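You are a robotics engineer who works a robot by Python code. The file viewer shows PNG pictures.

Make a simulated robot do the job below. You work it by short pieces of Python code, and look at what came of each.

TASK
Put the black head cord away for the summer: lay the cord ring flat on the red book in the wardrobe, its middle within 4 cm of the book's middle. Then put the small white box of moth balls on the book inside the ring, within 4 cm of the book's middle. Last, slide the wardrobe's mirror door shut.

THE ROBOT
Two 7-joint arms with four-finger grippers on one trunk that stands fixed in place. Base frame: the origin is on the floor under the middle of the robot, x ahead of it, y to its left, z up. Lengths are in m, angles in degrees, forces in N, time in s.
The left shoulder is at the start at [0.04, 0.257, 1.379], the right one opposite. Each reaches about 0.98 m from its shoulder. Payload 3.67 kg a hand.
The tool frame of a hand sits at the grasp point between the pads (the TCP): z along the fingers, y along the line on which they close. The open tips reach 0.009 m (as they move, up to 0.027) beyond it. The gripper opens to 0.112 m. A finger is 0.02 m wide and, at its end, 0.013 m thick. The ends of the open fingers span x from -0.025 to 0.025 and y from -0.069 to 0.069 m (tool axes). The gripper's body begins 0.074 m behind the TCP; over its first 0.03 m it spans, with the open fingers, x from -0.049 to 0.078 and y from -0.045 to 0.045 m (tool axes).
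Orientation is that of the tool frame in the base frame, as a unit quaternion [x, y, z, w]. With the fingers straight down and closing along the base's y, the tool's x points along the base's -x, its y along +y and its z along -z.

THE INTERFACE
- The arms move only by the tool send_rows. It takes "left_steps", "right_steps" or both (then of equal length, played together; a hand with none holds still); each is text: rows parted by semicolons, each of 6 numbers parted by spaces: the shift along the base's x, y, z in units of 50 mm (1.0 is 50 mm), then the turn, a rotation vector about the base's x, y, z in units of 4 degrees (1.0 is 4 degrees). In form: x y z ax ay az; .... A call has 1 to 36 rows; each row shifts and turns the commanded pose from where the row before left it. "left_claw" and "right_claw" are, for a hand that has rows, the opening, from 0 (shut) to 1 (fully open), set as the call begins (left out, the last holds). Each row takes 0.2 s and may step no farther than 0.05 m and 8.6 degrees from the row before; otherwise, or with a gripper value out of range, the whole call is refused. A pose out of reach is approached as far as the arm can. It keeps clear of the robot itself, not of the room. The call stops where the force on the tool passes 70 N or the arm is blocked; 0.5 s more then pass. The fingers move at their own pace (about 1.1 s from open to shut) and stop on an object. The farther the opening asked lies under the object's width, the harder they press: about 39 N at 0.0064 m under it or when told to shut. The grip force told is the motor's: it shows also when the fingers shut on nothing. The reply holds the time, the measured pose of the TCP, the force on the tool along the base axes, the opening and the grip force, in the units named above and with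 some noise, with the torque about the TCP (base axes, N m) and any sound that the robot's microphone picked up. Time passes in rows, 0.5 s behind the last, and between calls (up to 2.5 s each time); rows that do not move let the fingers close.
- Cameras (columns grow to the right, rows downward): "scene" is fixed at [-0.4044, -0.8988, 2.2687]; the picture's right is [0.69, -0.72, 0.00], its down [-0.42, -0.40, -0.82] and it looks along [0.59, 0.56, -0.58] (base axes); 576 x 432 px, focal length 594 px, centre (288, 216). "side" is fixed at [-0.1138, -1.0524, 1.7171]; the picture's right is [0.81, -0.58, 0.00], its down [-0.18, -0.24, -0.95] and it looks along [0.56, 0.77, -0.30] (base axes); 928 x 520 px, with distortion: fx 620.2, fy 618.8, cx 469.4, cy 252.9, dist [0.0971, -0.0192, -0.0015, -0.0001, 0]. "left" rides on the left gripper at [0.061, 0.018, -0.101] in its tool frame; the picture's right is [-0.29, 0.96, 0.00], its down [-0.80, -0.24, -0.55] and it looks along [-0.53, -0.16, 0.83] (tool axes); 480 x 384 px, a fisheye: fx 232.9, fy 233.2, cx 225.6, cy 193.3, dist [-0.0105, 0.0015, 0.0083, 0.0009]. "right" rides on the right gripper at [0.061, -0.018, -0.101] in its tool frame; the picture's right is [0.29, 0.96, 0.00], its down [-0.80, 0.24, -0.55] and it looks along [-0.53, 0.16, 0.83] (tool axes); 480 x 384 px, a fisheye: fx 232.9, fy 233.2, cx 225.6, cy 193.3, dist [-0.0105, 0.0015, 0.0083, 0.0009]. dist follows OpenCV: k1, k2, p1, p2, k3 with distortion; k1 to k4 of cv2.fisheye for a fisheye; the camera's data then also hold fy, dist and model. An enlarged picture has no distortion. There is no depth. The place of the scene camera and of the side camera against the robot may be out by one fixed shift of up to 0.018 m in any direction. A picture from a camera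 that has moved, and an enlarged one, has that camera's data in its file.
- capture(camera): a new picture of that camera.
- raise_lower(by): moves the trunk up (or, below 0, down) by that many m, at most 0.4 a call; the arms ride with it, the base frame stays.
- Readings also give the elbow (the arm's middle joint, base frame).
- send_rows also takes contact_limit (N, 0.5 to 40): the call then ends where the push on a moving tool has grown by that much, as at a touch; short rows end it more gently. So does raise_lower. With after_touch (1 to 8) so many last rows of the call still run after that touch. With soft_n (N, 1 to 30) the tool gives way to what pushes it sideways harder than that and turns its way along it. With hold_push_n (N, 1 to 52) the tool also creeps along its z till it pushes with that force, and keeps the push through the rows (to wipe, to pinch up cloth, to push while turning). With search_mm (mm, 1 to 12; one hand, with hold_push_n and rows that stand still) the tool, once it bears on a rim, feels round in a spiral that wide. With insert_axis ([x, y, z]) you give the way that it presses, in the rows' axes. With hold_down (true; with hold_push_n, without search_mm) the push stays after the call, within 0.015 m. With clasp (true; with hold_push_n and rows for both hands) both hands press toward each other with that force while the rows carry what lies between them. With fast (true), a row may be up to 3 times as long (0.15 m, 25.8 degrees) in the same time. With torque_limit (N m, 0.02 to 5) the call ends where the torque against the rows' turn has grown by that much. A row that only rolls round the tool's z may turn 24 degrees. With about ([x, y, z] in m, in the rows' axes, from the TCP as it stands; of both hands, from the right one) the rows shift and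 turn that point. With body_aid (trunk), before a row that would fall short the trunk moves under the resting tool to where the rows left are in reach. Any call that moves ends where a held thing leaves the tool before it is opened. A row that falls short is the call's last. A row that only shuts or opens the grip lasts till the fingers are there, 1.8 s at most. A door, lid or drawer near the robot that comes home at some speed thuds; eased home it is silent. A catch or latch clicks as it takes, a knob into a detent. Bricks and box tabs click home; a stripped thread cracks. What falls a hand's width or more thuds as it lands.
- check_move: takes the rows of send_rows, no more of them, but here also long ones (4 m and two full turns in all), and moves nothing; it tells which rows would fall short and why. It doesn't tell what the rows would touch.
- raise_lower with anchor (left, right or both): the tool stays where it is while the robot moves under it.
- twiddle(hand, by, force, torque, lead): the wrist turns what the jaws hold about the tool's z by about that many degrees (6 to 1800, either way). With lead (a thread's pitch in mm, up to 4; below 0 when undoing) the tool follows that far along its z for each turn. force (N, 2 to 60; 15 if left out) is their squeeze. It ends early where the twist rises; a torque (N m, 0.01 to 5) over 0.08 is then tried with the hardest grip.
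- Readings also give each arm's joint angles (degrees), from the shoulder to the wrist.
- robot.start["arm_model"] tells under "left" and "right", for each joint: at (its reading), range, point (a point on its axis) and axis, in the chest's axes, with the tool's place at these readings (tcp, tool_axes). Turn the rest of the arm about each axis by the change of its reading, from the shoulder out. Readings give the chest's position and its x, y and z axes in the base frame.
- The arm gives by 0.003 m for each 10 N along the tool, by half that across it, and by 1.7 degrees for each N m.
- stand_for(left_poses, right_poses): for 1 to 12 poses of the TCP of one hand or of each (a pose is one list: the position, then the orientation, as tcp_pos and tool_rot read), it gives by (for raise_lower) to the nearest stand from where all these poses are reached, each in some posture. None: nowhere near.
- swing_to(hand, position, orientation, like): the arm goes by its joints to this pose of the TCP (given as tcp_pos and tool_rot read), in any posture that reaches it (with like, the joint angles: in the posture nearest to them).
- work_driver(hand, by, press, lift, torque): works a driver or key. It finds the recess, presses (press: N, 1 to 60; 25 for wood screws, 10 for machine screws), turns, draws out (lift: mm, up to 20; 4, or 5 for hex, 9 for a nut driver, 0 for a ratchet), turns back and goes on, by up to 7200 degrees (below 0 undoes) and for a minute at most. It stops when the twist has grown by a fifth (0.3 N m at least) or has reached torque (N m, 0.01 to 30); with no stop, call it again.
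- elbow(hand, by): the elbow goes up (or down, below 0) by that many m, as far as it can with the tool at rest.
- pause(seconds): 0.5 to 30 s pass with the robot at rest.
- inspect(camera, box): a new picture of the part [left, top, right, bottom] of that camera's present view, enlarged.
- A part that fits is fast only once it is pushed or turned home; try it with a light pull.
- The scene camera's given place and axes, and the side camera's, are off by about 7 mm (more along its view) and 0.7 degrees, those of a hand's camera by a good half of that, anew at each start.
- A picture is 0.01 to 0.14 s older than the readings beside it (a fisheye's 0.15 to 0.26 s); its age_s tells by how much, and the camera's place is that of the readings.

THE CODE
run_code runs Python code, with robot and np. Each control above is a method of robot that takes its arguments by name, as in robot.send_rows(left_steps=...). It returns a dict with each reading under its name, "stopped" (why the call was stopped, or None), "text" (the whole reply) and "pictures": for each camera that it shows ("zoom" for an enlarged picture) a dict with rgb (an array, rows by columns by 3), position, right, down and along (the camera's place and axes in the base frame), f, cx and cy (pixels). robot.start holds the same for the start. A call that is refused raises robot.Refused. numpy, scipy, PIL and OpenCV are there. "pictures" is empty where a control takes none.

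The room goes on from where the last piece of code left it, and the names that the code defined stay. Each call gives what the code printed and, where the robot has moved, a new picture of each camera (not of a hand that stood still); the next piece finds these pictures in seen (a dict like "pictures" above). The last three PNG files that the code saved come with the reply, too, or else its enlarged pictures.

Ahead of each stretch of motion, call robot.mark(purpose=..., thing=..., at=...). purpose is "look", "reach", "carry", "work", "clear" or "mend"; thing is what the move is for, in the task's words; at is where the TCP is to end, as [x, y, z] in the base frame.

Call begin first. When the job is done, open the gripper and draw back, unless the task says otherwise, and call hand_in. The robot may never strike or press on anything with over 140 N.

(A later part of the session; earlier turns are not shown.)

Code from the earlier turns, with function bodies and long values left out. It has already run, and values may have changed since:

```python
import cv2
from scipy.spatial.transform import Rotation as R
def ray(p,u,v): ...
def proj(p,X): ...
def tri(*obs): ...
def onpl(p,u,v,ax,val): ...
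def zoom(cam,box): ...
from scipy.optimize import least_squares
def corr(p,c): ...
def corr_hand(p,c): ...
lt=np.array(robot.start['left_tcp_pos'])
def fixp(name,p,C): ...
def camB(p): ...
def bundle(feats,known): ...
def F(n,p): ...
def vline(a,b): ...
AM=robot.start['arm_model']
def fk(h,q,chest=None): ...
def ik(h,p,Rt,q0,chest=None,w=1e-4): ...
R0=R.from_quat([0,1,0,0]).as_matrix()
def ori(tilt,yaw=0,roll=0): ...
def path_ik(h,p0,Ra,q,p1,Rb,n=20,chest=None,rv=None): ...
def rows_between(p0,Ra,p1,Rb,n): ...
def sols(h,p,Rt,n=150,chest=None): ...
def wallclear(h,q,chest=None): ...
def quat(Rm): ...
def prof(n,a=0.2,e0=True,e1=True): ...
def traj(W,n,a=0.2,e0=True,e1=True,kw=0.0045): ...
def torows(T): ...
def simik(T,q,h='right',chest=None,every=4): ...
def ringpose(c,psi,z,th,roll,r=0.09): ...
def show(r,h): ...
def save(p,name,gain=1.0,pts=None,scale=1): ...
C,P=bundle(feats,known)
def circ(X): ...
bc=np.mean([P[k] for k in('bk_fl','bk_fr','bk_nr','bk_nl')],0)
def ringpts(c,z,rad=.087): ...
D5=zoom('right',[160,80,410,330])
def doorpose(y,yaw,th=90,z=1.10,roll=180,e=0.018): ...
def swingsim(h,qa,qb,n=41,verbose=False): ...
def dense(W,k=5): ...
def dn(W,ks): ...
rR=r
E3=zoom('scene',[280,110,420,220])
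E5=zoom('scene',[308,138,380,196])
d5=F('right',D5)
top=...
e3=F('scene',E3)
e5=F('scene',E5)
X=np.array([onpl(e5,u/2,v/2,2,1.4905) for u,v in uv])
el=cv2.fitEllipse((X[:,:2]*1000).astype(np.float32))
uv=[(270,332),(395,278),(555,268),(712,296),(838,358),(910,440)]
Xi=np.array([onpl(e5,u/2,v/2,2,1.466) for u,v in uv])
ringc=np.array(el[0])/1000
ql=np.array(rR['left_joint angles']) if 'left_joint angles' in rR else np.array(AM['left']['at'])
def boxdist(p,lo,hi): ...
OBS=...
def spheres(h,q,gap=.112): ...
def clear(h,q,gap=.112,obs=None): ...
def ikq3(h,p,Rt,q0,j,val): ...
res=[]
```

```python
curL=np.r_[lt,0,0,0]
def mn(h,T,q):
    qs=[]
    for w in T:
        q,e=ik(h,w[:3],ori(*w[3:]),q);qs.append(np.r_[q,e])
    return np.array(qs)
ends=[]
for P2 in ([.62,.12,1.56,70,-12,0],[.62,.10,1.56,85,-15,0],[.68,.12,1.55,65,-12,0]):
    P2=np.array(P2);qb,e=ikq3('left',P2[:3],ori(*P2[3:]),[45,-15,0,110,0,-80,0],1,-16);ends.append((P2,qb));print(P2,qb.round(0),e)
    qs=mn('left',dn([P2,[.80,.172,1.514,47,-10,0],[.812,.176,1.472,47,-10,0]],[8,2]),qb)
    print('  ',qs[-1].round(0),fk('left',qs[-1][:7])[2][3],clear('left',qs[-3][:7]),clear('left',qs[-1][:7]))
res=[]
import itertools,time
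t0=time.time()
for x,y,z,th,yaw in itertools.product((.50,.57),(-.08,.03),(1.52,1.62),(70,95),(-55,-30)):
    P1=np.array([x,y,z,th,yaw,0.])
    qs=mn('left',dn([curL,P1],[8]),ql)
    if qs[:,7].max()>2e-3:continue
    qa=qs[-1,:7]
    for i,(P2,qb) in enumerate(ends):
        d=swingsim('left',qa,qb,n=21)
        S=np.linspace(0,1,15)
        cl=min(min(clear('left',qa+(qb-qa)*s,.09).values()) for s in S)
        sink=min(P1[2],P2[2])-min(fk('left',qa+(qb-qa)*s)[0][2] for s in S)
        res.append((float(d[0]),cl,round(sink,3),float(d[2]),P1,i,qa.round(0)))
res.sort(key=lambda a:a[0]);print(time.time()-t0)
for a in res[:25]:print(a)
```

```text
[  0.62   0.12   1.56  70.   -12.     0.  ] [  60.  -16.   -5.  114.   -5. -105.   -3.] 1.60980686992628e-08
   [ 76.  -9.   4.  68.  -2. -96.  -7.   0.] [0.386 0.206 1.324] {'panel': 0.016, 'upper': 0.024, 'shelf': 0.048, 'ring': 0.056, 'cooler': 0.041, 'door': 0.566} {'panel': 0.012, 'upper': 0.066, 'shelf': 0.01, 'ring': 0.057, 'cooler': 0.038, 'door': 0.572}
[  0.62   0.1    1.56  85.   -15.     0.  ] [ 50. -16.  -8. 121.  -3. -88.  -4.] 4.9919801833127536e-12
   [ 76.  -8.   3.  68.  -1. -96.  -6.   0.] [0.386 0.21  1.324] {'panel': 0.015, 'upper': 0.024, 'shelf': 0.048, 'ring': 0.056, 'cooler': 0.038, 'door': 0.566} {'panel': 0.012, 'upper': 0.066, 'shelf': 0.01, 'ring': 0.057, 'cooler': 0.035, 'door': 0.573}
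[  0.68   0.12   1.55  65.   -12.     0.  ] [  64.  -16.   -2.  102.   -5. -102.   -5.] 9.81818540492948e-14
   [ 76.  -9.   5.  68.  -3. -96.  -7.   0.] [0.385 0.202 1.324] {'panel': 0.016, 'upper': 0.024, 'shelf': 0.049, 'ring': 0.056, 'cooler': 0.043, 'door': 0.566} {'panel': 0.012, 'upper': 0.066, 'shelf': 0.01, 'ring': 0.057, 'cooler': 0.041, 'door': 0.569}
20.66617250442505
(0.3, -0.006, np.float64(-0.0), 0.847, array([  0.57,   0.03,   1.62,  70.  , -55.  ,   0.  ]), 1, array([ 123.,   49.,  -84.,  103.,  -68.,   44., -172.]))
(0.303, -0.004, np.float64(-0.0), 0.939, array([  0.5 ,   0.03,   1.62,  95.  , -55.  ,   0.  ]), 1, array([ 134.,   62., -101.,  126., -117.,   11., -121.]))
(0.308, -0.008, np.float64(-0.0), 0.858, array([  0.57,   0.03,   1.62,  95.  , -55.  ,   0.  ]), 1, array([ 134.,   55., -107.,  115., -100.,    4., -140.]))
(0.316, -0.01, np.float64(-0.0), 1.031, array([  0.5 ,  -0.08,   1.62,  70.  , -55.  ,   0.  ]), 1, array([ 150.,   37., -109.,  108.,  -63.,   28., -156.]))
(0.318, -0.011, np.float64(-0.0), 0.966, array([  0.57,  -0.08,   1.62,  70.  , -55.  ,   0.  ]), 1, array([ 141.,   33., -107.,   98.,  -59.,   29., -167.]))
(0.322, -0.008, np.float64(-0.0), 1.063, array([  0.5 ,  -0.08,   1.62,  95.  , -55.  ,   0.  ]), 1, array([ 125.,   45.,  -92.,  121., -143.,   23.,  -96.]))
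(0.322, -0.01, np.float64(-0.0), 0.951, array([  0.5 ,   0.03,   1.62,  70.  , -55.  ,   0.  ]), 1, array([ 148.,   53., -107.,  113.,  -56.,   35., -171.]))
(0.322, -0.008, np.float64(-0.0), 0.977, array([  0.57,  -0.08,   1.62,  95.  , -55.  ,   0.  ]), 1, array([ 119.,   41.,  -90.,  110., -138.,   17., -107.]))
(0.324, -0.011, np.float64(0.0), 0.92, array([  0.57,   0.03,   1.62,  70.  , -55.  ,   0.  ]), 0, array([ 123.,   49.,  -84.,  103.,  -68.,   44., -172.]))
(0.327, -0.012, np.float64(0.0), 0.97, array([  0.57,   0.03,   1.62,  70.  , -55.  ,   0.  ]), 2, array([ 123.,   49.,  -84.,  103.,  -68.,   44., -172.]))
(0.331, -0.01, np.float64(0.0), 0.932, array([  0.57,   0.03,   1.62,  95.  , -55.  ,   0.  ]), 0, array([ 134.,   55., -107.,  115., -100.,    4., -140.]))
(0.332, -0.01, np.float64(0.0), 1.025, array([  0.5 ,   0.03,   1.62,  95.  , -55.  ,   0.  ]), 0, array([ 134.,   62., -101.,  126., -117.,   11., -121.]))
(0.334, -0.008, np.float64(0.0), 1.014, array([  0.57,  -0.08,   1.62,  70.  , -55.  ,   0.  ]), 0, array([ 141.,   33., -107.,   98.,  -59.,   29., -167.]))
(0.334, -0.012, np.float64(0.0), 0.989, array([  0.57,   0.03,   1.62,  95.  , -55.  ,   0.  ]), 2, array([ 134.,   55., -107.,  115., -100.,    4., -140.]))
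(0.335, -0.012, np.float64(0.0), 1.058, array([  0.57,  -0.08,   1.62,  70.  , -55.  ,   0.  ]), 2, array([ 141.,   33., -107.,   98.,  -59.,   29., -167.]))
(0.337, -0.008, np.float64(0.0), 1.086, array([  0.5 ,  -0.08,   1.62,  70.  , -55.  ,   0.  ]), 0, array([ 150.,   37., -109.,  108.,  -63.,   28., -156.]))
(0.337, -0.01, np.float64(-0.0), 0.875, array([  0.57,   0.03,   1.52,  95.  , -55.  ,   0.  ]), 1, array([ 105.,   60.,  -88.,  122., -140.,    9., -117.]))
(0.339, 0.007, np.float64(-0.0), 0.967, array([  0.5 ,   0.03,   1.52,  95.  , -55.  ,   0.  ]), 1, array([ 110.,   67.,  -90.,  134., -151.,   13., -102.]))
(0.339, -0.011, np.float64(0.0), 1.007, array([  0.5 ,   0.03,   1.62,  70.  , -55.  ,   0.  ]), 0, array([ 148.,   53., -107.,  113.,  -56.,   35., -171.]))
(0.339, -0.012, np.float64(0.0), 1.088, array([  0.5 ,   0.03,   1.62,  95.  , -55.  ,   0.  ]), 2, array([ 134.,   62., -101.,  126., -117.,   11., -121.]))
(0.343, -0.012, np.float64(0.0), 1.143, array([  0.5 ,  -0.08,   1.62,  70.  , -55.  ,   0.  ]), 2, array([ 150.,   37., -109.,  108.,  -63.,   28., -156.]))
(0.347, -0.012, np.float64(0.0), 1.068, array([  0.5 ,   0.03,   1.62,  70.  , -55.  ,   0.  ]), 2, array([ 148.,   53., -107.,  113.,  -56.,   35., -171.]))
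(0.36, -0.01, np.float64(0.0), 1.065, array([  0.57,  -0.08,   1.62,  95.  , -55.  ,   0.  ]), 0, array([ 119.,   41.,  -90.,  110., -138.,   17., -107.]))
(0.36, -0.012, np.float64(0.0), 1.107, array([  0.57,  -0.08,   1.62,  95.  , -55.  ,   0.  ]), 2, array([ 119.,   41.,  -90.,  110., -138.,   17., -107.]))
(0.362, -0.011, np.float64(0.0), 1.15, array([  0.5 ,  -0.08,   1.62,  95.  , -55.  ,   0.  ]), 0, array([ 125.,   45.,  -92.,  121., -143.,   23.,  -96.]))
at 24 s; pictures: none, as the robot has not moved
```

```python
def rowsM(Ps,Rs):
    out=[];mx=[0,0]
    for i in range(len(Ps)-1):
        d=Ps[i+1]-Ps[i];rv=np.degrees(R.from_matrix(Rs[i+1]@Rs[i].T).as_rotvec())
        mx=[max(mx[0],np.linalg.norm(d)),max(mx[1],np.linalg.norm(rv))]
        out.append(' '.join('%.4f'%x for x in np.r_[d/.05,rv/4]))
    return ';'.join(out),mx
def mnM(h,Ps,Rs,q,sub=2):
    qs=[q]
    for i in range(len(Ps)-1):
        rv=R.from_matrix(Rs[i+1]@Rs[i].T).as_rotvec()
        for s in np.linspace(0,1,sub+1)[1:]:
            q,e=ik(h,Ps[i]+(Ps[i+1]-Ps[i])*s,R.from_rotvec(rv*s).as_matrix()@Rs[i],q)
        qs.append(q)
    return np.array(qs)
def swivel(h,q,p,Rt,q3s):
    out=[]
    for v in q3s:
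        q,e=ikq3(h,p,Rt,q,2,v);out.append(np.r_[q,e])
    return np.array(out)
for P1 in([.58,.05,1.60,97,-22,0],[.58,.0,1.58,95,-30,0]):
    P1=np.array(P1);p1,R1_=P1[:3],ori(*P1[3:])
    q0,e=ikq3('left',p1,R1_,[45,-15,0,110,0,-80,0],2,-10)
    sw=swivel('left',q0,p1,R1_,np.arange(-10,-125,-10))
    for s in sw:print(s.round(0),fk('left',s[:7])[2][3],clear('left',s[:7],.09,['panel','upper','cooler']))
    for k in(8,9,10):
        qe=sw[k,:7];S=prof(20,.25)
        Q=[ql+(qe-ql)*s for s in S];Ps=np.array([fk('left',q)[0] for q in Q]);Rs=[fk('left',q)[1] for q in Q]
        qs=mnM('left',Ps,Rs,ql);print(k,qe.round(0),qs[-1].round(0),Ps[[5,10,15]].round(2).tolist(),rowsM(Ps,Rs)[1],min(min(clear('left',q).values()) for q in qs))
```

```text
[ 47. -23. -10. 125.  -0. -78.  -8.   0.] [0.296 0.114 1.182] {'panel': 0.101, 'upper': 0.109, 'cooler': 0.158}
[ 53.   2. -20. 125.   9. -76.  17.   0.] [0.341 0.258 1.194] {'panel': 0.041, 'upper': 0.11, 'cooler': 0.075}
[ 62.  21. -30. 125.  16. -72.  35.   0.] [0.35  0.366 1.248] {'panel': 0.02, 'upper': 0.11, 'cooler': 0.05}
[ 72.  33. -40. 125.  20. -68.  48.   0.] [0.34  0.429 1.306] {'panel': 0.029, 'upper': 0.11, 'cooler': 0.057}
[ 81.  40. -50. 125.  23. -65.  58.   0.] [0.324 0.465 1.356] {'panel': 0.037, 'upper': 0.11, 'cooler': 0.068}
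[ 91.  45. -60. 125.  24. -62.  66.   0.] [0.307 0.487 1.399] {'panel': 0.043, 'upper': 0.11, 'cooler': 0.081}
[100.  48. -70. 125.  25. -59.  73.   0.] [0.29  0.499 1.437] {'panel': 0.049, 'upper': 0.11, 'cooler': 0.098}
[110.  50. -80. 125.  26. -56.  79.   0.] [0.273 0.506 1.471] {'panel': 0.055, 'upper': 0.11, 'cooler': 0.114}
[120.  51. -90. 125.  26. -54.  85.   0.] [0.255 0.508 1.503] {'panel': 0.061, 'upper': 0.11, 'cooler': 0.128}
[ 130.   50. -100.  125.   26.  -51.   92.    0.] [0.236 0.506 1.535] {'panel': 0.067, 'upper': 0.11, 'cooler': 0.141}
[ 140.   48. -110.  125.   25.  -49.   99.    0.] [0.215 0.499 1.567] {'panel': 0.073, 'upper': 0.11, 'cooler': 0.154}
[ 149.   45. -120.  125.   24.  -46.  107.    0.] [0.191 0.487 1.6  ] {'panel': 0.079, 'upper': 0.11, 'cooler': 0.165}
8 [120.  51. -90. 125.  26. -54.  85.] [ 167.   35. -147.  124.  164.   35.  -24.] [[0.37, -0.01, 1.63], [0.41, -0.11, 1.68], [0.53, -0.05, 1.68]] [np.float64(0.03864403859259012), np.float64(20.268326641963068)] 0.029
9 [ 130.   50. -100.  125.   26.  -51.   92.] [ 89.  45. -58. 125.  24. -62.  65.] [[0.37, 0.0, 1.63], [0.42, -0.1, 1.67], [0.53, -0.04, 1.67]] [np.float64(0.036498952116580746), np.float64(20.286221634934392)] 0.03
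10 [ 140.   48. -110.  125.   25.  -49.   99.] [ 99.  48. -68. 125.  25. -59.  72.] [[0.37, 0.01, 1.63], [0.43, -0.09, 1.66], [0.53, -0.04, 1.66]] [np.float64(0.03438364613997207), np.float64(20.312487488866566)] 0.033
[ 46. -23. -11. 122.   9. -79.  -9.   0.] [0.293 0.113 1.178] {'panel': 0.103, 'upper': 0.127, 'cooler': 0.156}
[ 50.  -5. -20. 123.  12. -74.  10.   0.] [0.328 0.214 1.178] {'panel': 0.065, 'upper': 0.13, 'cooler': 0.102}
[ 59.  15. -30. 123.  19. -69.  30.   0.] [0.351 0.329 1.227] {'panel': 0.016, 'upper': 0.13, 'cooler': 0.051}
[ 69.  27. -40. 123.  23. -64.  44.   0.] [0.35  0.399 1.285] {'panel': 0.017, 'upper': 0.13, 'cooler': 0.046}
[ 78.  36. -50. 123.  25. -60.  55.   0.] [0.339 0.44  1.339] {'panel': 0.023, 'upper': 0.13, 'cooler': 0.053}
[ 88.  41. -60. 123.  26. -56.  63.   0.] [0.325 0.465 1.386] {'panel': 0.029, 'upper': 0.13, 'cooler': 0.063}
[ 98.  44. -70. 123.  27. -53.  71.   0.] [0.31  0.48  1.428] {'panel': 0.037, 'upper': 0.13, 'cooler': 0.078}
[108.  46. -80. 123.  27. -50.  79.   0.] [0.293 0.488 1.466] {'panel': 0.043, 'upper': 0.13, 'cooler': 0.095}
[118.  47. -90. 123.  26. -47.  86.   0.] [0.275 0.49  1.501] {'panel': 0.049, 'upper': 0.13, 'cooler': 0.112}
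[ 127.   46. -100.  123.   25.  -45.   94.    0.] [0.256 0.488 1.536] {'panel': 0.056, 'upper': 0.13, 'cooler': 0.129}
[ 137.   44. -110.  123.   23.  -42.  102.    0.] [0.234 0.48  1.572] {'panel': 0.064, 'upper': 0.13, 'cooler': 0.143}
[ 147.   41. -120.  123.   20.  -39.  112.    0.] [0.209 0.465 1.608] {'panel': 0.074, 'upper': 0.13, 'cooler': 0.16}
8 [118.  47. -90. 123.  26. -47.  86.] [ 169.   25. -147.  121.  164.   32.  -14.] [[0.37, -0.01, 1.63], [0.41, -0.12, 1.66], [0.52, -0.08, 1.66]] [np.float64(0.03663214902891583), np.float64(20.203286211339144)] 0.044
9 [ 127.   46. -100.  123.   25.  -45.   94.] [ 87.  40. -59. 123.  26. -57.  62.] [[0.37, 0.0, 1.63], [0.42, -0.11, 1.65], [0.52, -0.08, 1.65]] [np.float64(0.03508100018353342), np.float64(20.20561074619407)] 0.027
10 [ 137.   44. -110.  123.   23.  -42.  102.] [ 96.  44. -68. 123.  27. -53.  70.] [[0.37, 0.01, 1.63], [0.43, -0.1, 1.64], [0.53, -0.08, 1.64]] [np.float64(0.03382462675470549), np.float64(20.2132283769218)] 0.035
at 24 s; pictures: none, as the robot has not moved
```

```python
G1=zoom('scene',[110,90,270,330]);G2=zoom('side',[240,150,420,420])
L0=robot.capture(camera='left')['pictures']['left'];G3=zoom('left',[250,50,480,320]);G3['B']=camB(L0)
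X=np.array([[x,y,z] for x,y in((.45,.267),(.45,.287),(.48,.267)) for z in np.arange(.9,1.7,.1)])
save(G1,'g1.png',1.6,scale=2,pts=proj(F('scene',G1),X));save(G2,'g2.png',1.6,scale=1.5,pts=proj(F('side',G2),X));save(G3,'g3.png',1.3,scale=2,pts=proj(F('left',G3),X))
```

```text
at 24 s; pictures: g1.png, g2.png, g3.png
```

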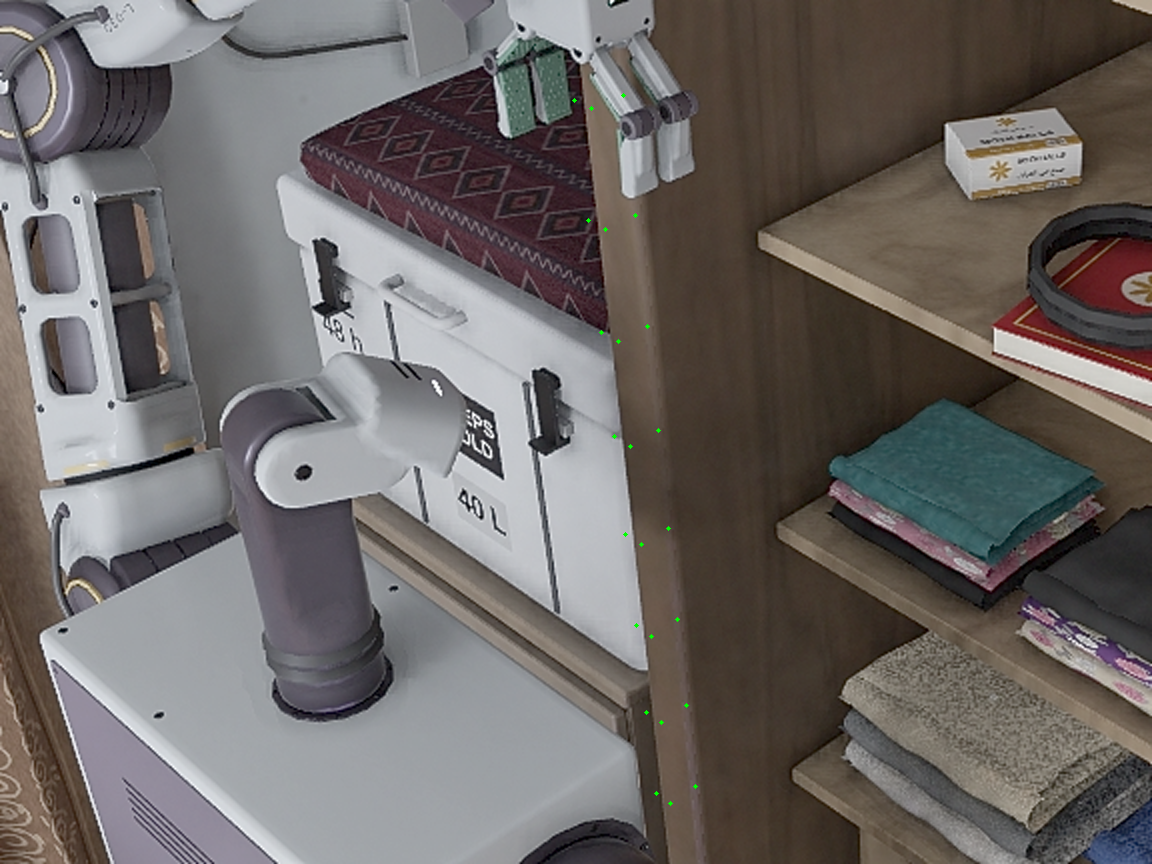

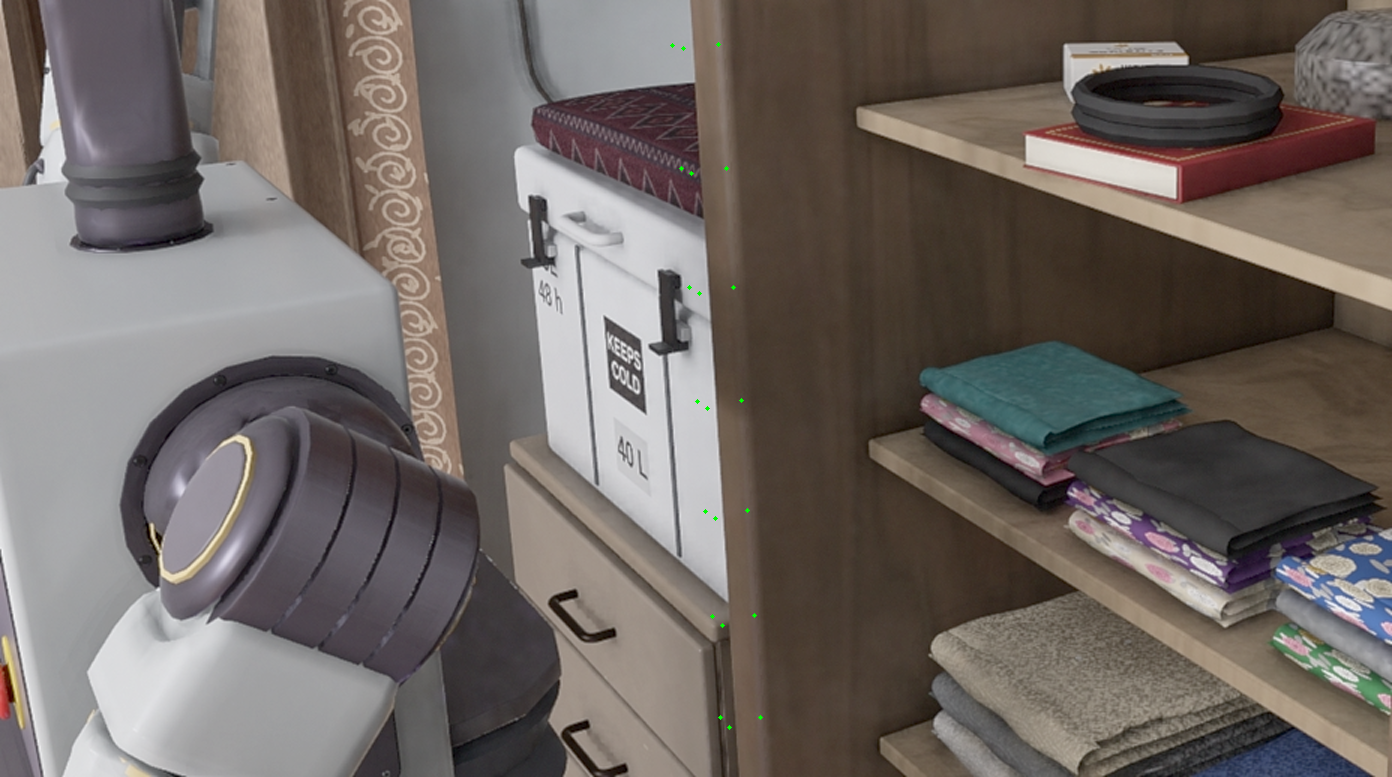

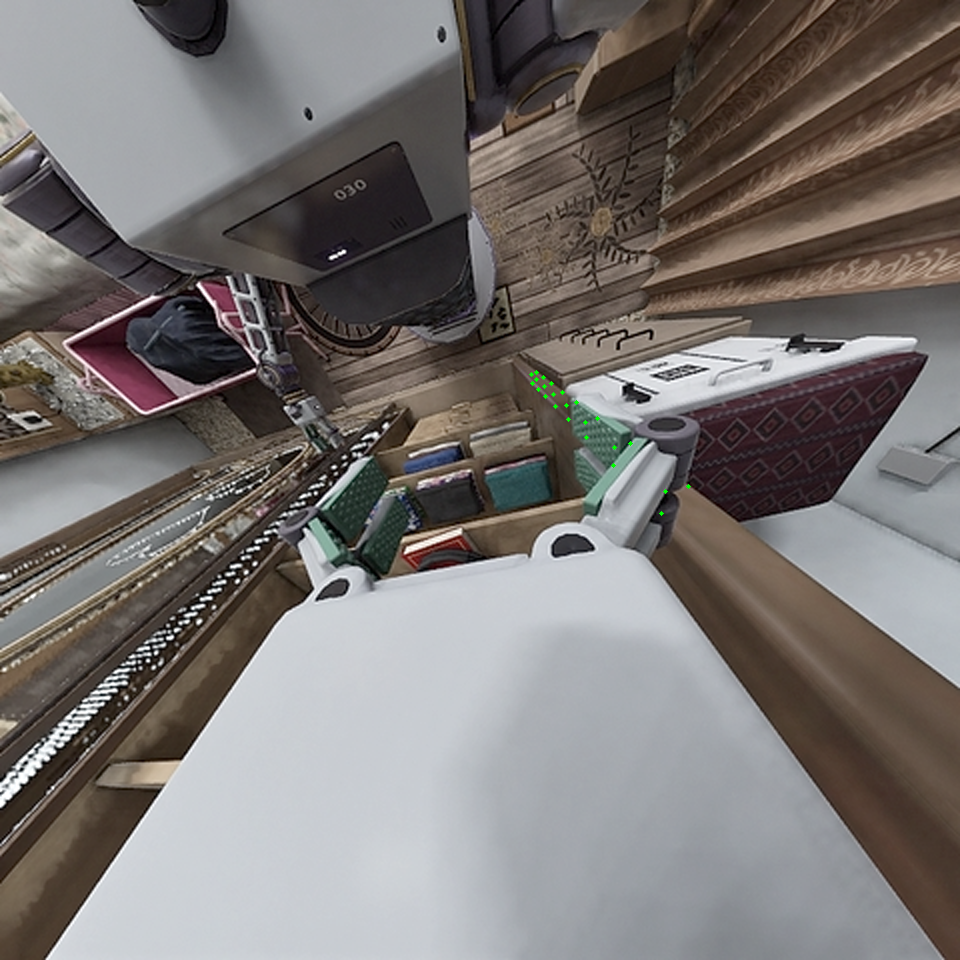

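```python
g1,g2,g3=F('scene',G1),F('side',G2),F('left',G3)
a=(g1,618/2,400/2);b=(g2,712/1.5,330/1.5);c=(g3,800/2,566/2)
print('left outline',vline(a,c),vline(b,c),vline(a,b))
a2=(g1,660/2,400/2);b2=(g2,745/1.5,330/1.5);c2=(g3,800/2,690/2)
print('right edge',vline(a2,c2),vline(b2,c2),vline(a2,b2))
for o in(a,b,c,a2,b2,c2):print(onpl(*o,1,.267),onpl(*o,1,.30))
print('latch',tri((g1,548/2,452/2),(g2,668/1.5,352/1.5)),'handle',tri((g1,445/2,326/2),(g2,598/1.5,244/1.5)),'cush',tri((g1,302/2,148/2),(g2,534/1.5,110/1.5)),'chest top',tri((g1,627/2,692/2),(g2,714/1.5,626/1.5)))
```

```text
left outline [0.48  0.317] [0.48  0.317] [0.48  0.317]
right edge [0.469 0.246] [0.482 0.253] [0.492 0.275]
[0.444 0.267 1.347] [0.468 0.3   1.321]
[0.459 0.267 1.266] [0.473 0.3   1.255]
[0.424 0.267 1.701] [0.461 0.3   1.683]
[0.485 0.267 1.327] [0.511 0.3   1.3  ]
[0.488 0.267 1.261] [0.503 0.3   1.249]
[0.505 0.267 1.733] [0.562 0.3   1.722]
latch (array([0.489, 0.442, 1.192]), [0.0009, 0.0009]) handle (array([0.484, 0.577, 1.268]), [0.0028, 0.0028]) cush (array([0.516, 0.828, 1.352]), [0.0001, 0.0001]) chest top (array([0.489, 0.372, 0.944]), [0.003, 0.003])
at 24 s; pictures: none, as the robot has not moved
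```

```python
OBS['panel']=([.472,.265,0],[1.1,.32,2.3]);OBS['cooler']=([.475,.32,0],[1.1,.9,1.36])
P2=np.array([.68,.135,1.545,60,-10,0]);qb,e=ikq3('left',P2[:3],ori(*P2[3:]),[45,-15,0,110,0,-80,0],1,-19);print(qb.round(0),e,fk('left',qb)[2][3],clear('left',qb))
qs=mn('left',dn([P2,[.80,.172,1.514,47,-10,0],[.812,.176,1.472,47,-10,0]],[8,2]),qb);print(qs[-1].round(0),fk('left',qs[-1][:7])[2][3],clear('left',qs[-1][:7]))
cands=[]
for P1 in([.56,.05,1.58,95,-22,0],[.54,.05,1.53,90,-25,0],[.55,.10,1.52,90,-15,0]):
    P1=np.array(P1);p1,R1_=P1[:3],ori(*P1[3:])
    q0,e=ikq3('left',p1,R1_,[140,45,-110,125,25,-50,100],2,-108)
    for q7 in(0,40):
        qe=q0.copy();qe[6]=q7;S=prof(34,.15)
        Q=[ql+(qe-ql)*s for s in S];Ps=np.array([fk('left',q)[0] for q in Q]);Rs=[fk('left',q)[1] for q in Q]
        qs=mnM('left',Ps,Rs,ql,1);qa=qs[-1]
        S=np.linspace(0,1,15)
        print(P1,qe.round(0),qa.round(0),fk('left',qa)[2][3],np.round(rowsM(Ps,Rs)[1],3),min(min(clear('left',q).values()) for q in qs),'swing',swingsim('left',qa,qb,21),min(min(clear('left',qa+(qb-qa)*s).values()) for s in S))
        print('   ',robot.check_move(left_steps=rowsM(Ps,Rs)[0])['text'][:200])
        cands.append((Ps,Rs,qs))
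```

```text
[  67.  -19.    2.  100.  -11. -106.   -8.] 3.5601426973253633e-13 [0.359 0.143 1.278] {'panel': 0.049, 'upper': 0.085, 'shelf': 0.082, 'ring': 0.036, 'cooler': 0.137, 'door': 0.503}
[ 76. -12.   9.  68.  -8. -96. -10.   0.] [0.383 0.188 1.327] {'panel': 0.01, 'upper': 0.066, 'shelf': 0.01, 'ring': 0.057, 'cooler': 0.091, 'door': 0.554}
[  0.56   0.05   1.58  95.   -22.     0.  ] [ 138.   50. -108.  129.   27.  -52.    0.] [120.  52. -90. 129.  28. -56. -11.] [0.25  0.514 1.499] [0.021 8.205] 0.019 swing (np.float64(0.2), np.float64(0.723), np.float64(0.573), np.float64(0.151)) -0.012
    every row is in reach
[  0.56   0.05   1.58  95.   -22.     0.  ] [ 138.   50. -108.  129.   27.  -52.   40.] [110.  52. -80. 129.  27. -59.  23.] [0.267 0.512 1.467] [0.021 9.341] 0.025 swing (np.float64(0.178), np.float64(0.723), np.float64(0.507), np.float64(0.151)) -0.012
    every row is in reach
[  0.54   0.05   1.53  90.   -25.     0.  ] [ 135.   54. -108.  135.   29.  -50.    0.] [117.  56. -90. 135.  30. -55. -10.] [0.241 0.529 1.48 ] [0.022 8.285] 0.016 swing (np.float64(0.235), np.float64(0.723), np.float64(0.601), np.float64(0.165)) -0.012
    every row is in reach
[  0.54   0.05   1.53  90.   -25.     0.  ] [ 135.   54. -108.  135.   29.  -50.   40.] [107.  55. -81. 135.  30. -57.  24.] [0.255 0.527 1.451] [0.022 9.435] 0.037 swing (np.float64(0.216), np.float64(0.723), np.float64(0.54), np.float64(0.165)) -0.009
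    every row is in reach
[  0.55   0.1    1.52  90.   -15.     0.  ] [ 134.   57. -108.  136.   28.  -60.    0.] [116.  59. -91. 136.  28. -64.  -8.] [0.229 0.54  1.472] [0.025 8.501] 0.017 swing (np.float64(0.241), np.float64(0.723), np.float64(0.579), np.float64(0.137)) -0.012
    every row is in reach
[  0.55   0.1    1.52  90.   -15.     0.  ] [ 134.   57. -108.  136.   28.  -60.   40.] [106.  58. -81. 136.  27. -66.  27.] [0.242 0.539 1.443] [0.025 9.631] 0.02 swing (np.float64(0.217), np.float64(0.723), np.float64(0.515), np.float64(0.137)) -0.007
    every row is in reach
at 24 s; pictures: scene, side
```

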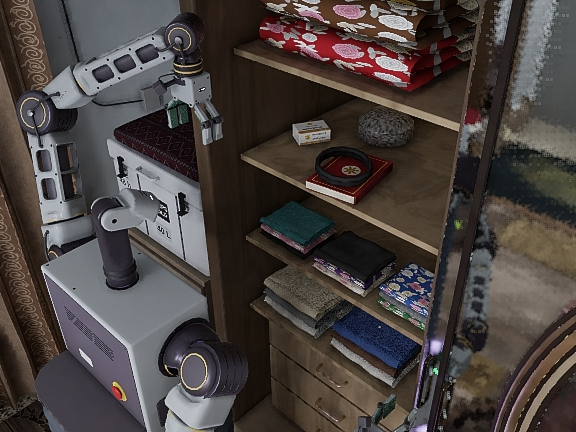

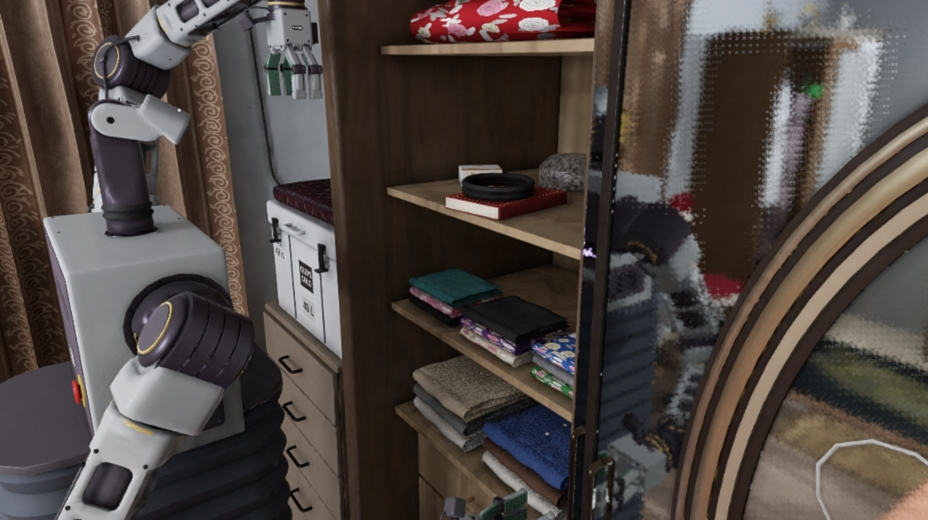

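```python
P1=np.array([.54,.06,1.57,92,-20,0]);p1,R1_=P1[:3],ori(*P1[3:])
q0,e=ikq3('left',p1,R1_,[140,45,-110,125,25,-50,100],2,-108)
qe=q0.copy();qe[6]=5;S=prof(34,.13)
Q=[ql+(qe-ql)*s for s in S];Ps=np.array([fk('left',q)[0] for q in Q]);Rs=[fk('left',q)[1] for q in Q]
Ps=Ps+(lt-Ps[0])*(1-S)[:,None]+np.outer(np.sin(np.pi*S**1.5),[-.015,0,-.05])
dR=R.from_matrix(R0@Rs[0].T).as_rotvec();Rs=[R.from_rotvec(dR*(1-s)).as_matrix()@Rm for Rm,s in zip(Rs,S)]
qs=mnM('left',Ps,Rs,ql,2)
for i in range(0,35,2):print(i,Ps[i],Rs[i][:,2],qs[i].round(0),min(clear('left',qs[i]).items(),key=lambda a:a[1]))
rowsL,mx=rowsM(Ps,Rs);print(mx,robot.check_move(left_steps=rowsL)['text'])
zax=Rs[-1][:,2]
for a in(150,-150):
    print(a,robot.check_move(left_steps=rowsL+';0 0 0 %.3f %.3f %.3f'%tuple(zax*a/4))['text'][:150])
sw=swivel('left',qs[-1],Ps[-1],Rs[-1],np.arange(-80,-5,10))
for s in sw:print(s.round(0),fk('left',s[:7])[2][3],min(clear('left',s[:7]).items(),key=lambda a:a[1]))
qa=sw[-2,:7];print(swingsim('left',qa,qb,21,True),min(min(clear('left',qa+(qb-qa)*s).values()) for s in np.linspace(0,1,15)))
```

```text
0 [0.333 0.113 1.673] [ 0.  0. -1.] [ 169.   27. -116.   83.  -24.  115. -125.] ('panel', 0.143)
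2 [0.337 0.1   1.665] [ 0.004 -0.06  -0.998] [ 168.   27. -116.   84.  -23.  111. -123.] ('panel', 0.147)
4 [0.346 0.067 1.647] [ 0.005 -0.211 -0.978] [ 168.   29. -117.   87.  -19.  101. -116.] ('panel', 0.149)
6 [0.353 0.03  1.632] [-0.    -0.383 -0.924] [ 167.   30. -118.   92.  -14.   89. -108.] ('panel', 0.143)
8 [ 0.357 -0.005  1.621] [-0.008 -0.543 -0.84 ] [ 166.   32. -119.   96.   -9.   77. -101.] ('panel', 0.137)
10 [ 0.361 -0.035  1.616] [-0.008 -0.685 -0.729] [ 165.   34. -119.  101.   -4.   66.  -93.] ('panel', 0.133)
12 [ 0.365 -0.06   1.615] [ 0.004 -0.802 -0.598] [ 165.   35. -120.  105.    1.   54.  -87.] ('panel', 0.129)
14 [ 0.373 -0.079  1.617] [ 0.035 -0.89  -0.455] [ 163.   37. -121.  109.    8.   42.  -81.] ('panel', 0.126)
16 [ 0.384 -0.09   1.62 ] [ 0.089 -0.947 -0.309] [ 161.   39. -120.  113.   14.   31.  -76.] ('panel', 0.124)
18 [ 0.399 -0.094  1.624] [ 0.165 -0.971 -0.171] [ 158.   41. -119.  117.   22.   20.  -71.] ('panel', 0.121)
20 [ 0.418 -0.091  1.626] [ 0.263 -0.964 -0.049] [ 152.   44. -114.  120.   29.    9.  -68.] ('panel', 0.117)
22 [ 0.439 -0.081  1.626] [ 0.377 -0.925  0.048] [ 142.   48. -106.  123.   33.   -4.  -64.] ('panel', 0.111)
24 [ 0.463 -0.064  1.623] [ 0.5   -0.858  0.114] [131.  50. -96. 126.  32. -17. -55.] ('ring', 0.105)
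26 [ 0.487 -0.042  1.616] [ 0.626 -0.766  0.147] [123.  51. -89. 128.  29. -28. -43.] ('ring', 0.084)
28 [ 0.508 -0.014  1.606] [ 0.745 -0.652  0.144] [119.  52. -86. 130.  28. -39. -31.] ('ring', 0.065)
30 [0.526 0.017 1.591] [ 0.847 -0.519  0.11 ] [116.  53. -84. 131.  29. -50. -20.] ('ring', 0.043)
32 [0.537 0.047 1.577] [ 0.917 -0.394  0.06 ] [115.  53. -83. 132.  31. -59. -12.] ('ring', 0.032)
34 [0.54 0.06 1.57] [ 0.939 -0.342  0.035] [115.  54. -83. 132.  32. -62.  -9.] ('ring', 0.033)
[np.float64(0.021034155703286816), np.float64(8.362344977827856)] every row is in reach
150 every row is in reach
-150 every row is in reach
[112.  53. -80. 132.  32. -63. -10.   0.] [0.257 0.519 1.473] ('ring', 0.033)
[102.  52. -70. 132.  31. -66. -16.   0.] [0.275 0.513 1.44 ] ('ring', 0.033)
[ 92.  49. -60. 132.  29. -69. -22.   0.] [0.294 0.501 1.403] ('ring', 0.033)
[ 81.  44. -50. 132.  27. -73. -29.   0.] [0.312 0.481 1.359] ('ring', 0.033)
[ 71.  36. -40. 132.  23. -77. -38.   0.] [0.33  0.444 1.307] ('ring', 0.033)
[ 61.  23. -30. 132.  17. -82. -52.   0.] [0.343 0.376 1.242] ('ring', 0.033)
[ 50.  -1. -20. 132.   6. -87. -74.   0.] [0.328 0.241 1.176] ('ring', 0.033)
[ 44. -23. -11. 132.  -1. -89. -98.   0.] [0.288 0.113 1.172] ('ring', 0.034)
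0.0 tcp [0.54 0.06 1.57] z [ 0.939 -0.342  0.035] wr [0.332 0.136 1.562] elb [0.328 0.241 1.176]
0.2 tcp [0.58  0.089 1.577] z [ 0.966 -0.254 -0.047] wr [0.366 0.145 1.587] elb [0.339 0.221 1.195]
0.4 tcp [0.613 0.113 1.577] z [ 0.971 -0.189 -0.147] wr [0.398 0.155 1.61 ] elb [0.348 0.201 1.215]
0.6 tcp [0.641 0.13  1.571] z [ 0.954 -0.151 -0.26 ] wr [0.43  0.163 1.629] elb [0.354 0.181 1.235]
0.8 tcp [0.664 0.137 1.56 ] z [ 0.914 -0.14  -0.38 ] wr [0.461 0.168 1.644] elb [0.358 0.162 1.257]
1.0 tcp [0.68  0.135 1.545] z [ 0.853 -0.15  -0.5  ] wr [0.491 0.168 1.656] elb [0.359 0.143 1.278]
(np.float64(0.025), np.float64(0.723), np.float64(0.173), np.float64(0.161)) 0.023
at 24 s; pictures: scene, side
```

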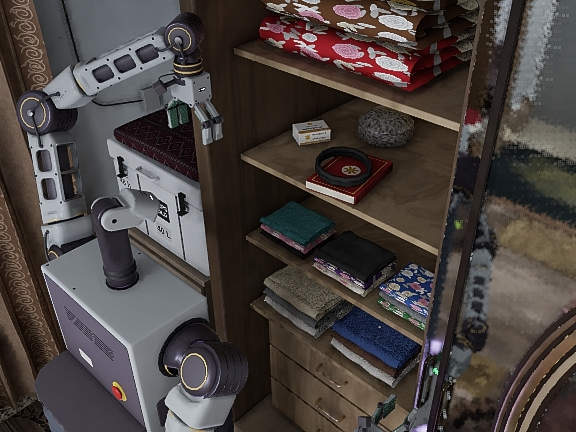

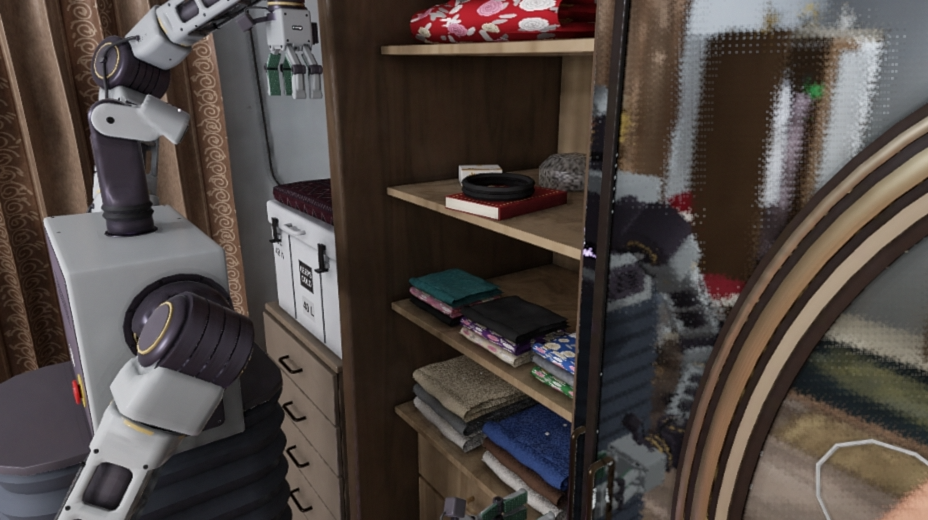

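```python
robot.mark(purpose='reach',thing='box of moth balls',at=Ps[-1].tolist())
r=robot.send_rows(left_steps=rowsL);show(r,'left');print(r['right_tcp_pos'])
```

```text
{'stopped': None, 'clock': 31.6, 'left_tcp_pos': [0.5382, 0.0612, 1.5699], 'left_tool_rot': [0.566, 0.401, 0.408, 0.593], 'left_wrist_force': [1.1, 0.0, 0.5], 'left_ft_torque': [0.01, 0.0, -0.01], 'left_finger_gap': 0.1121, 'left_grasp_force': 0.1, 'left_joint angles': [132.4, 53.9, -100.4, 133.5, 32.4, -57.4, 1.1], 'left_elbow': [0.2155, 0.5239, 1.5348], "left joints allow a turn about the tool's z of": [200.0, -260.0], 'chest position': [0.0023, -0.0002, 1.3852]}
["left joints allow a turn about the tool's z of: [200.0, -260.0]"]
[0.4254, -0.4598, 1.0606]
at 32 s; pictures: scene, left, side
```

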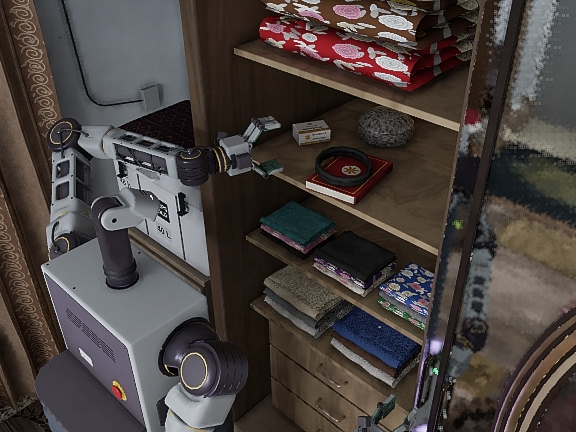

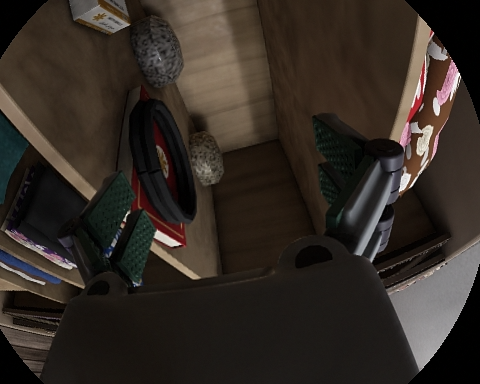

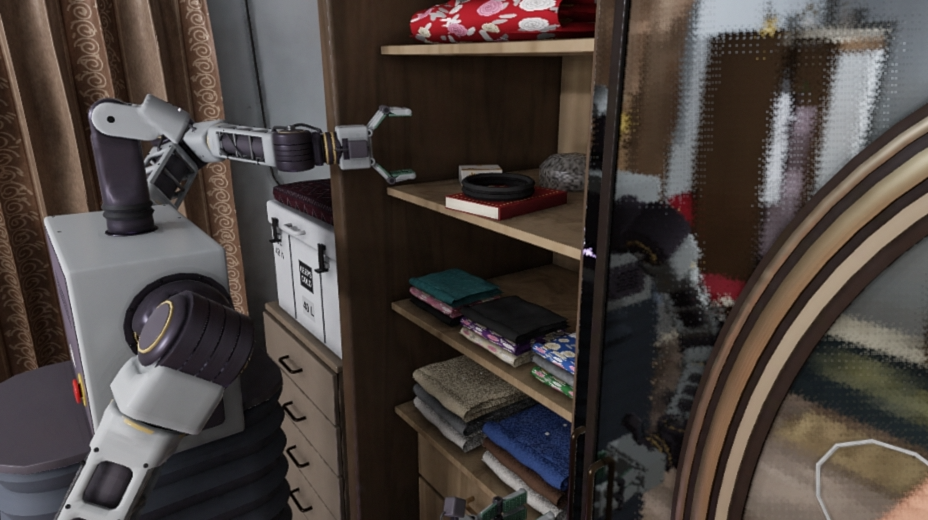

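```python
L1=robot.capture(camera='left')['pictures']['left'];H1=zoom('left',[50,0,210,130]);H1['B']=camB(L1)
qa=np.array(r['left_joint angles'])
sw=swivel('left',qa,Ps[-1],Rs[-1],np.arange(-100,-5,6));print(min(clear('left',s[:7])['panel'] for s in sw),min(clear('left',s[:7])['cooler'] for s in sw),min(fk('left',s[:7])[2][3][2] for s in sw))
robot.mark(purpose='reach',thing='box of moth balls',at=Ps[-1].tolist())
r=robot.elbow(hand='left',by=-0.365);show(r,'left')
```

```text
0.06 0.064 1.1631639813639978
{'stopped': None, 'clock': 36.6, 'left_tcp_pos': [0.539, 0.0586, 1.57], 'left_tool_rot': [0.568, 0.402, 0.407, 0.592], 'left_wrist_force': [0.1, -0.6, -0.2], 'left_ft_torque': [-0.01, -0.04, 0.0], 'left_finger_gap': 0.1121, 'left_grasp_force': 0.1, 'left_joint angles': [49.3, 0.1, -20.2, 133.4, 6.0, -87.1, -73.9], 'left_elbow': [0.3246, 0.2452, 1.172], 'chest position': [0.0039, -0.0017, 1.3832]}
[]
at 37 s; pictures: scene, right, side, 168_zoom.png
```

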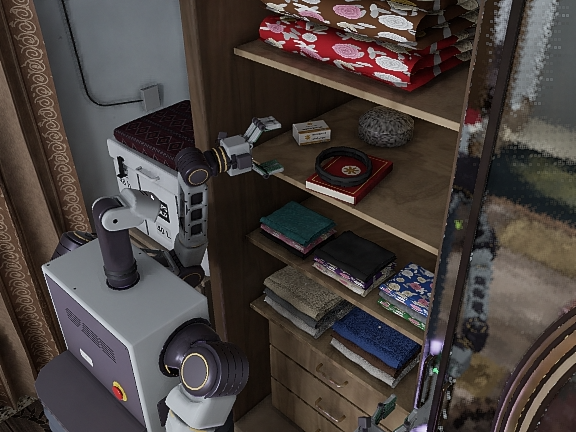

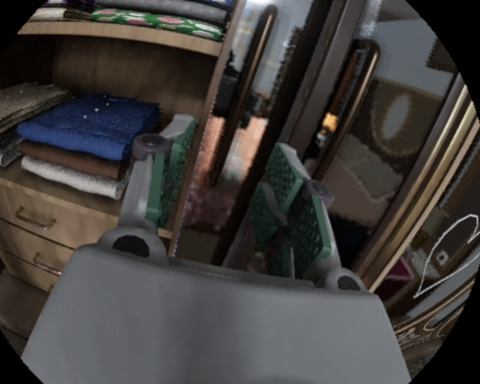

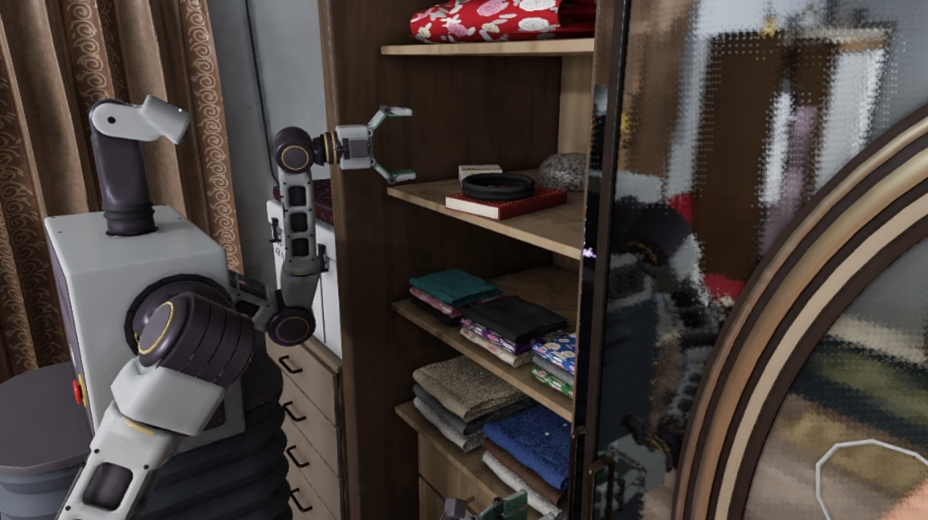

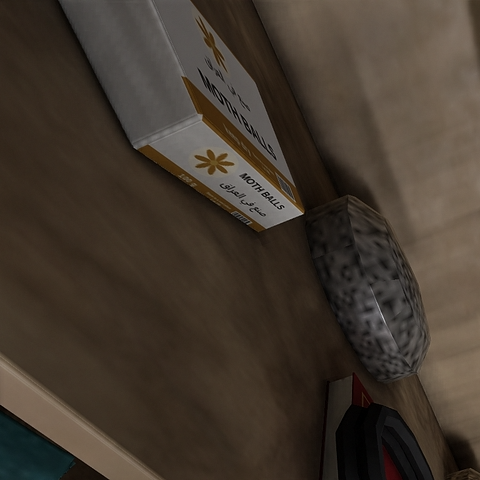

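```python
qa=np.array(r['left_joint angles'])
P2=np.array([.68,.14,1.55,60,-10,0]);qb,e=ikq3('left',P2[:3],ori(*P2[3:]),[45,-15,0,110,0,-80,0],1,-18.5)
print(qb.round(1),swingsim('left',qa,qb,21),min(min(clear('left',qa+(qb-qa)*s).items(),key=lambda a:a[1])[::-1] for s in np.linspace(0,1,15)))
robot.mark(purpose='reach',thing='box of moth balls',at=P2[:3].tolist())
r=robot.swing_to(hand='left',position=P2[:3].tolist(),orientation=quat(ori(*P2[3:])),like=qb.round(1).tolist());show(r,'left');curL=P2.copy()
L2=robot.capture(camera='left')['pictures']['left'];save(L2,'l2.png',1.5,scale=2)
```

```text
[  67.7  -18.5    2.6   99.1  -10.5 -106.5   -8.1] (np.float64(0.025), np.float64(0.723), np.float64(0.177), np.float64(0.165)) (0.024, 'ring')
{'stopped': None, 'clock': 42.6, 'left_tcp_pos': [0.6787, 0.1393, 1.5498], 'left_tool_rot': [0.074, 0.862, -0.045, 0.499], 'left_wrist_force': [0.4, 0.5, 0.0], 'left_ft_torque': [0.01, 0.02, 0.04], 'left_finger_gap': 0.1121, 'left_grasp_force': 0.1, 'left_joint angles': [135.5, 43.7, -106.5, 100.3, 78.6, -58.8, 54.5], 'left_elbow': [0.2419, 0.4778, 1.5698], 'chest position': [0.0034, 0.0002, 1.3831]}
[]
at 43 s; pictures: scene, right, left, side, l2.png
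```

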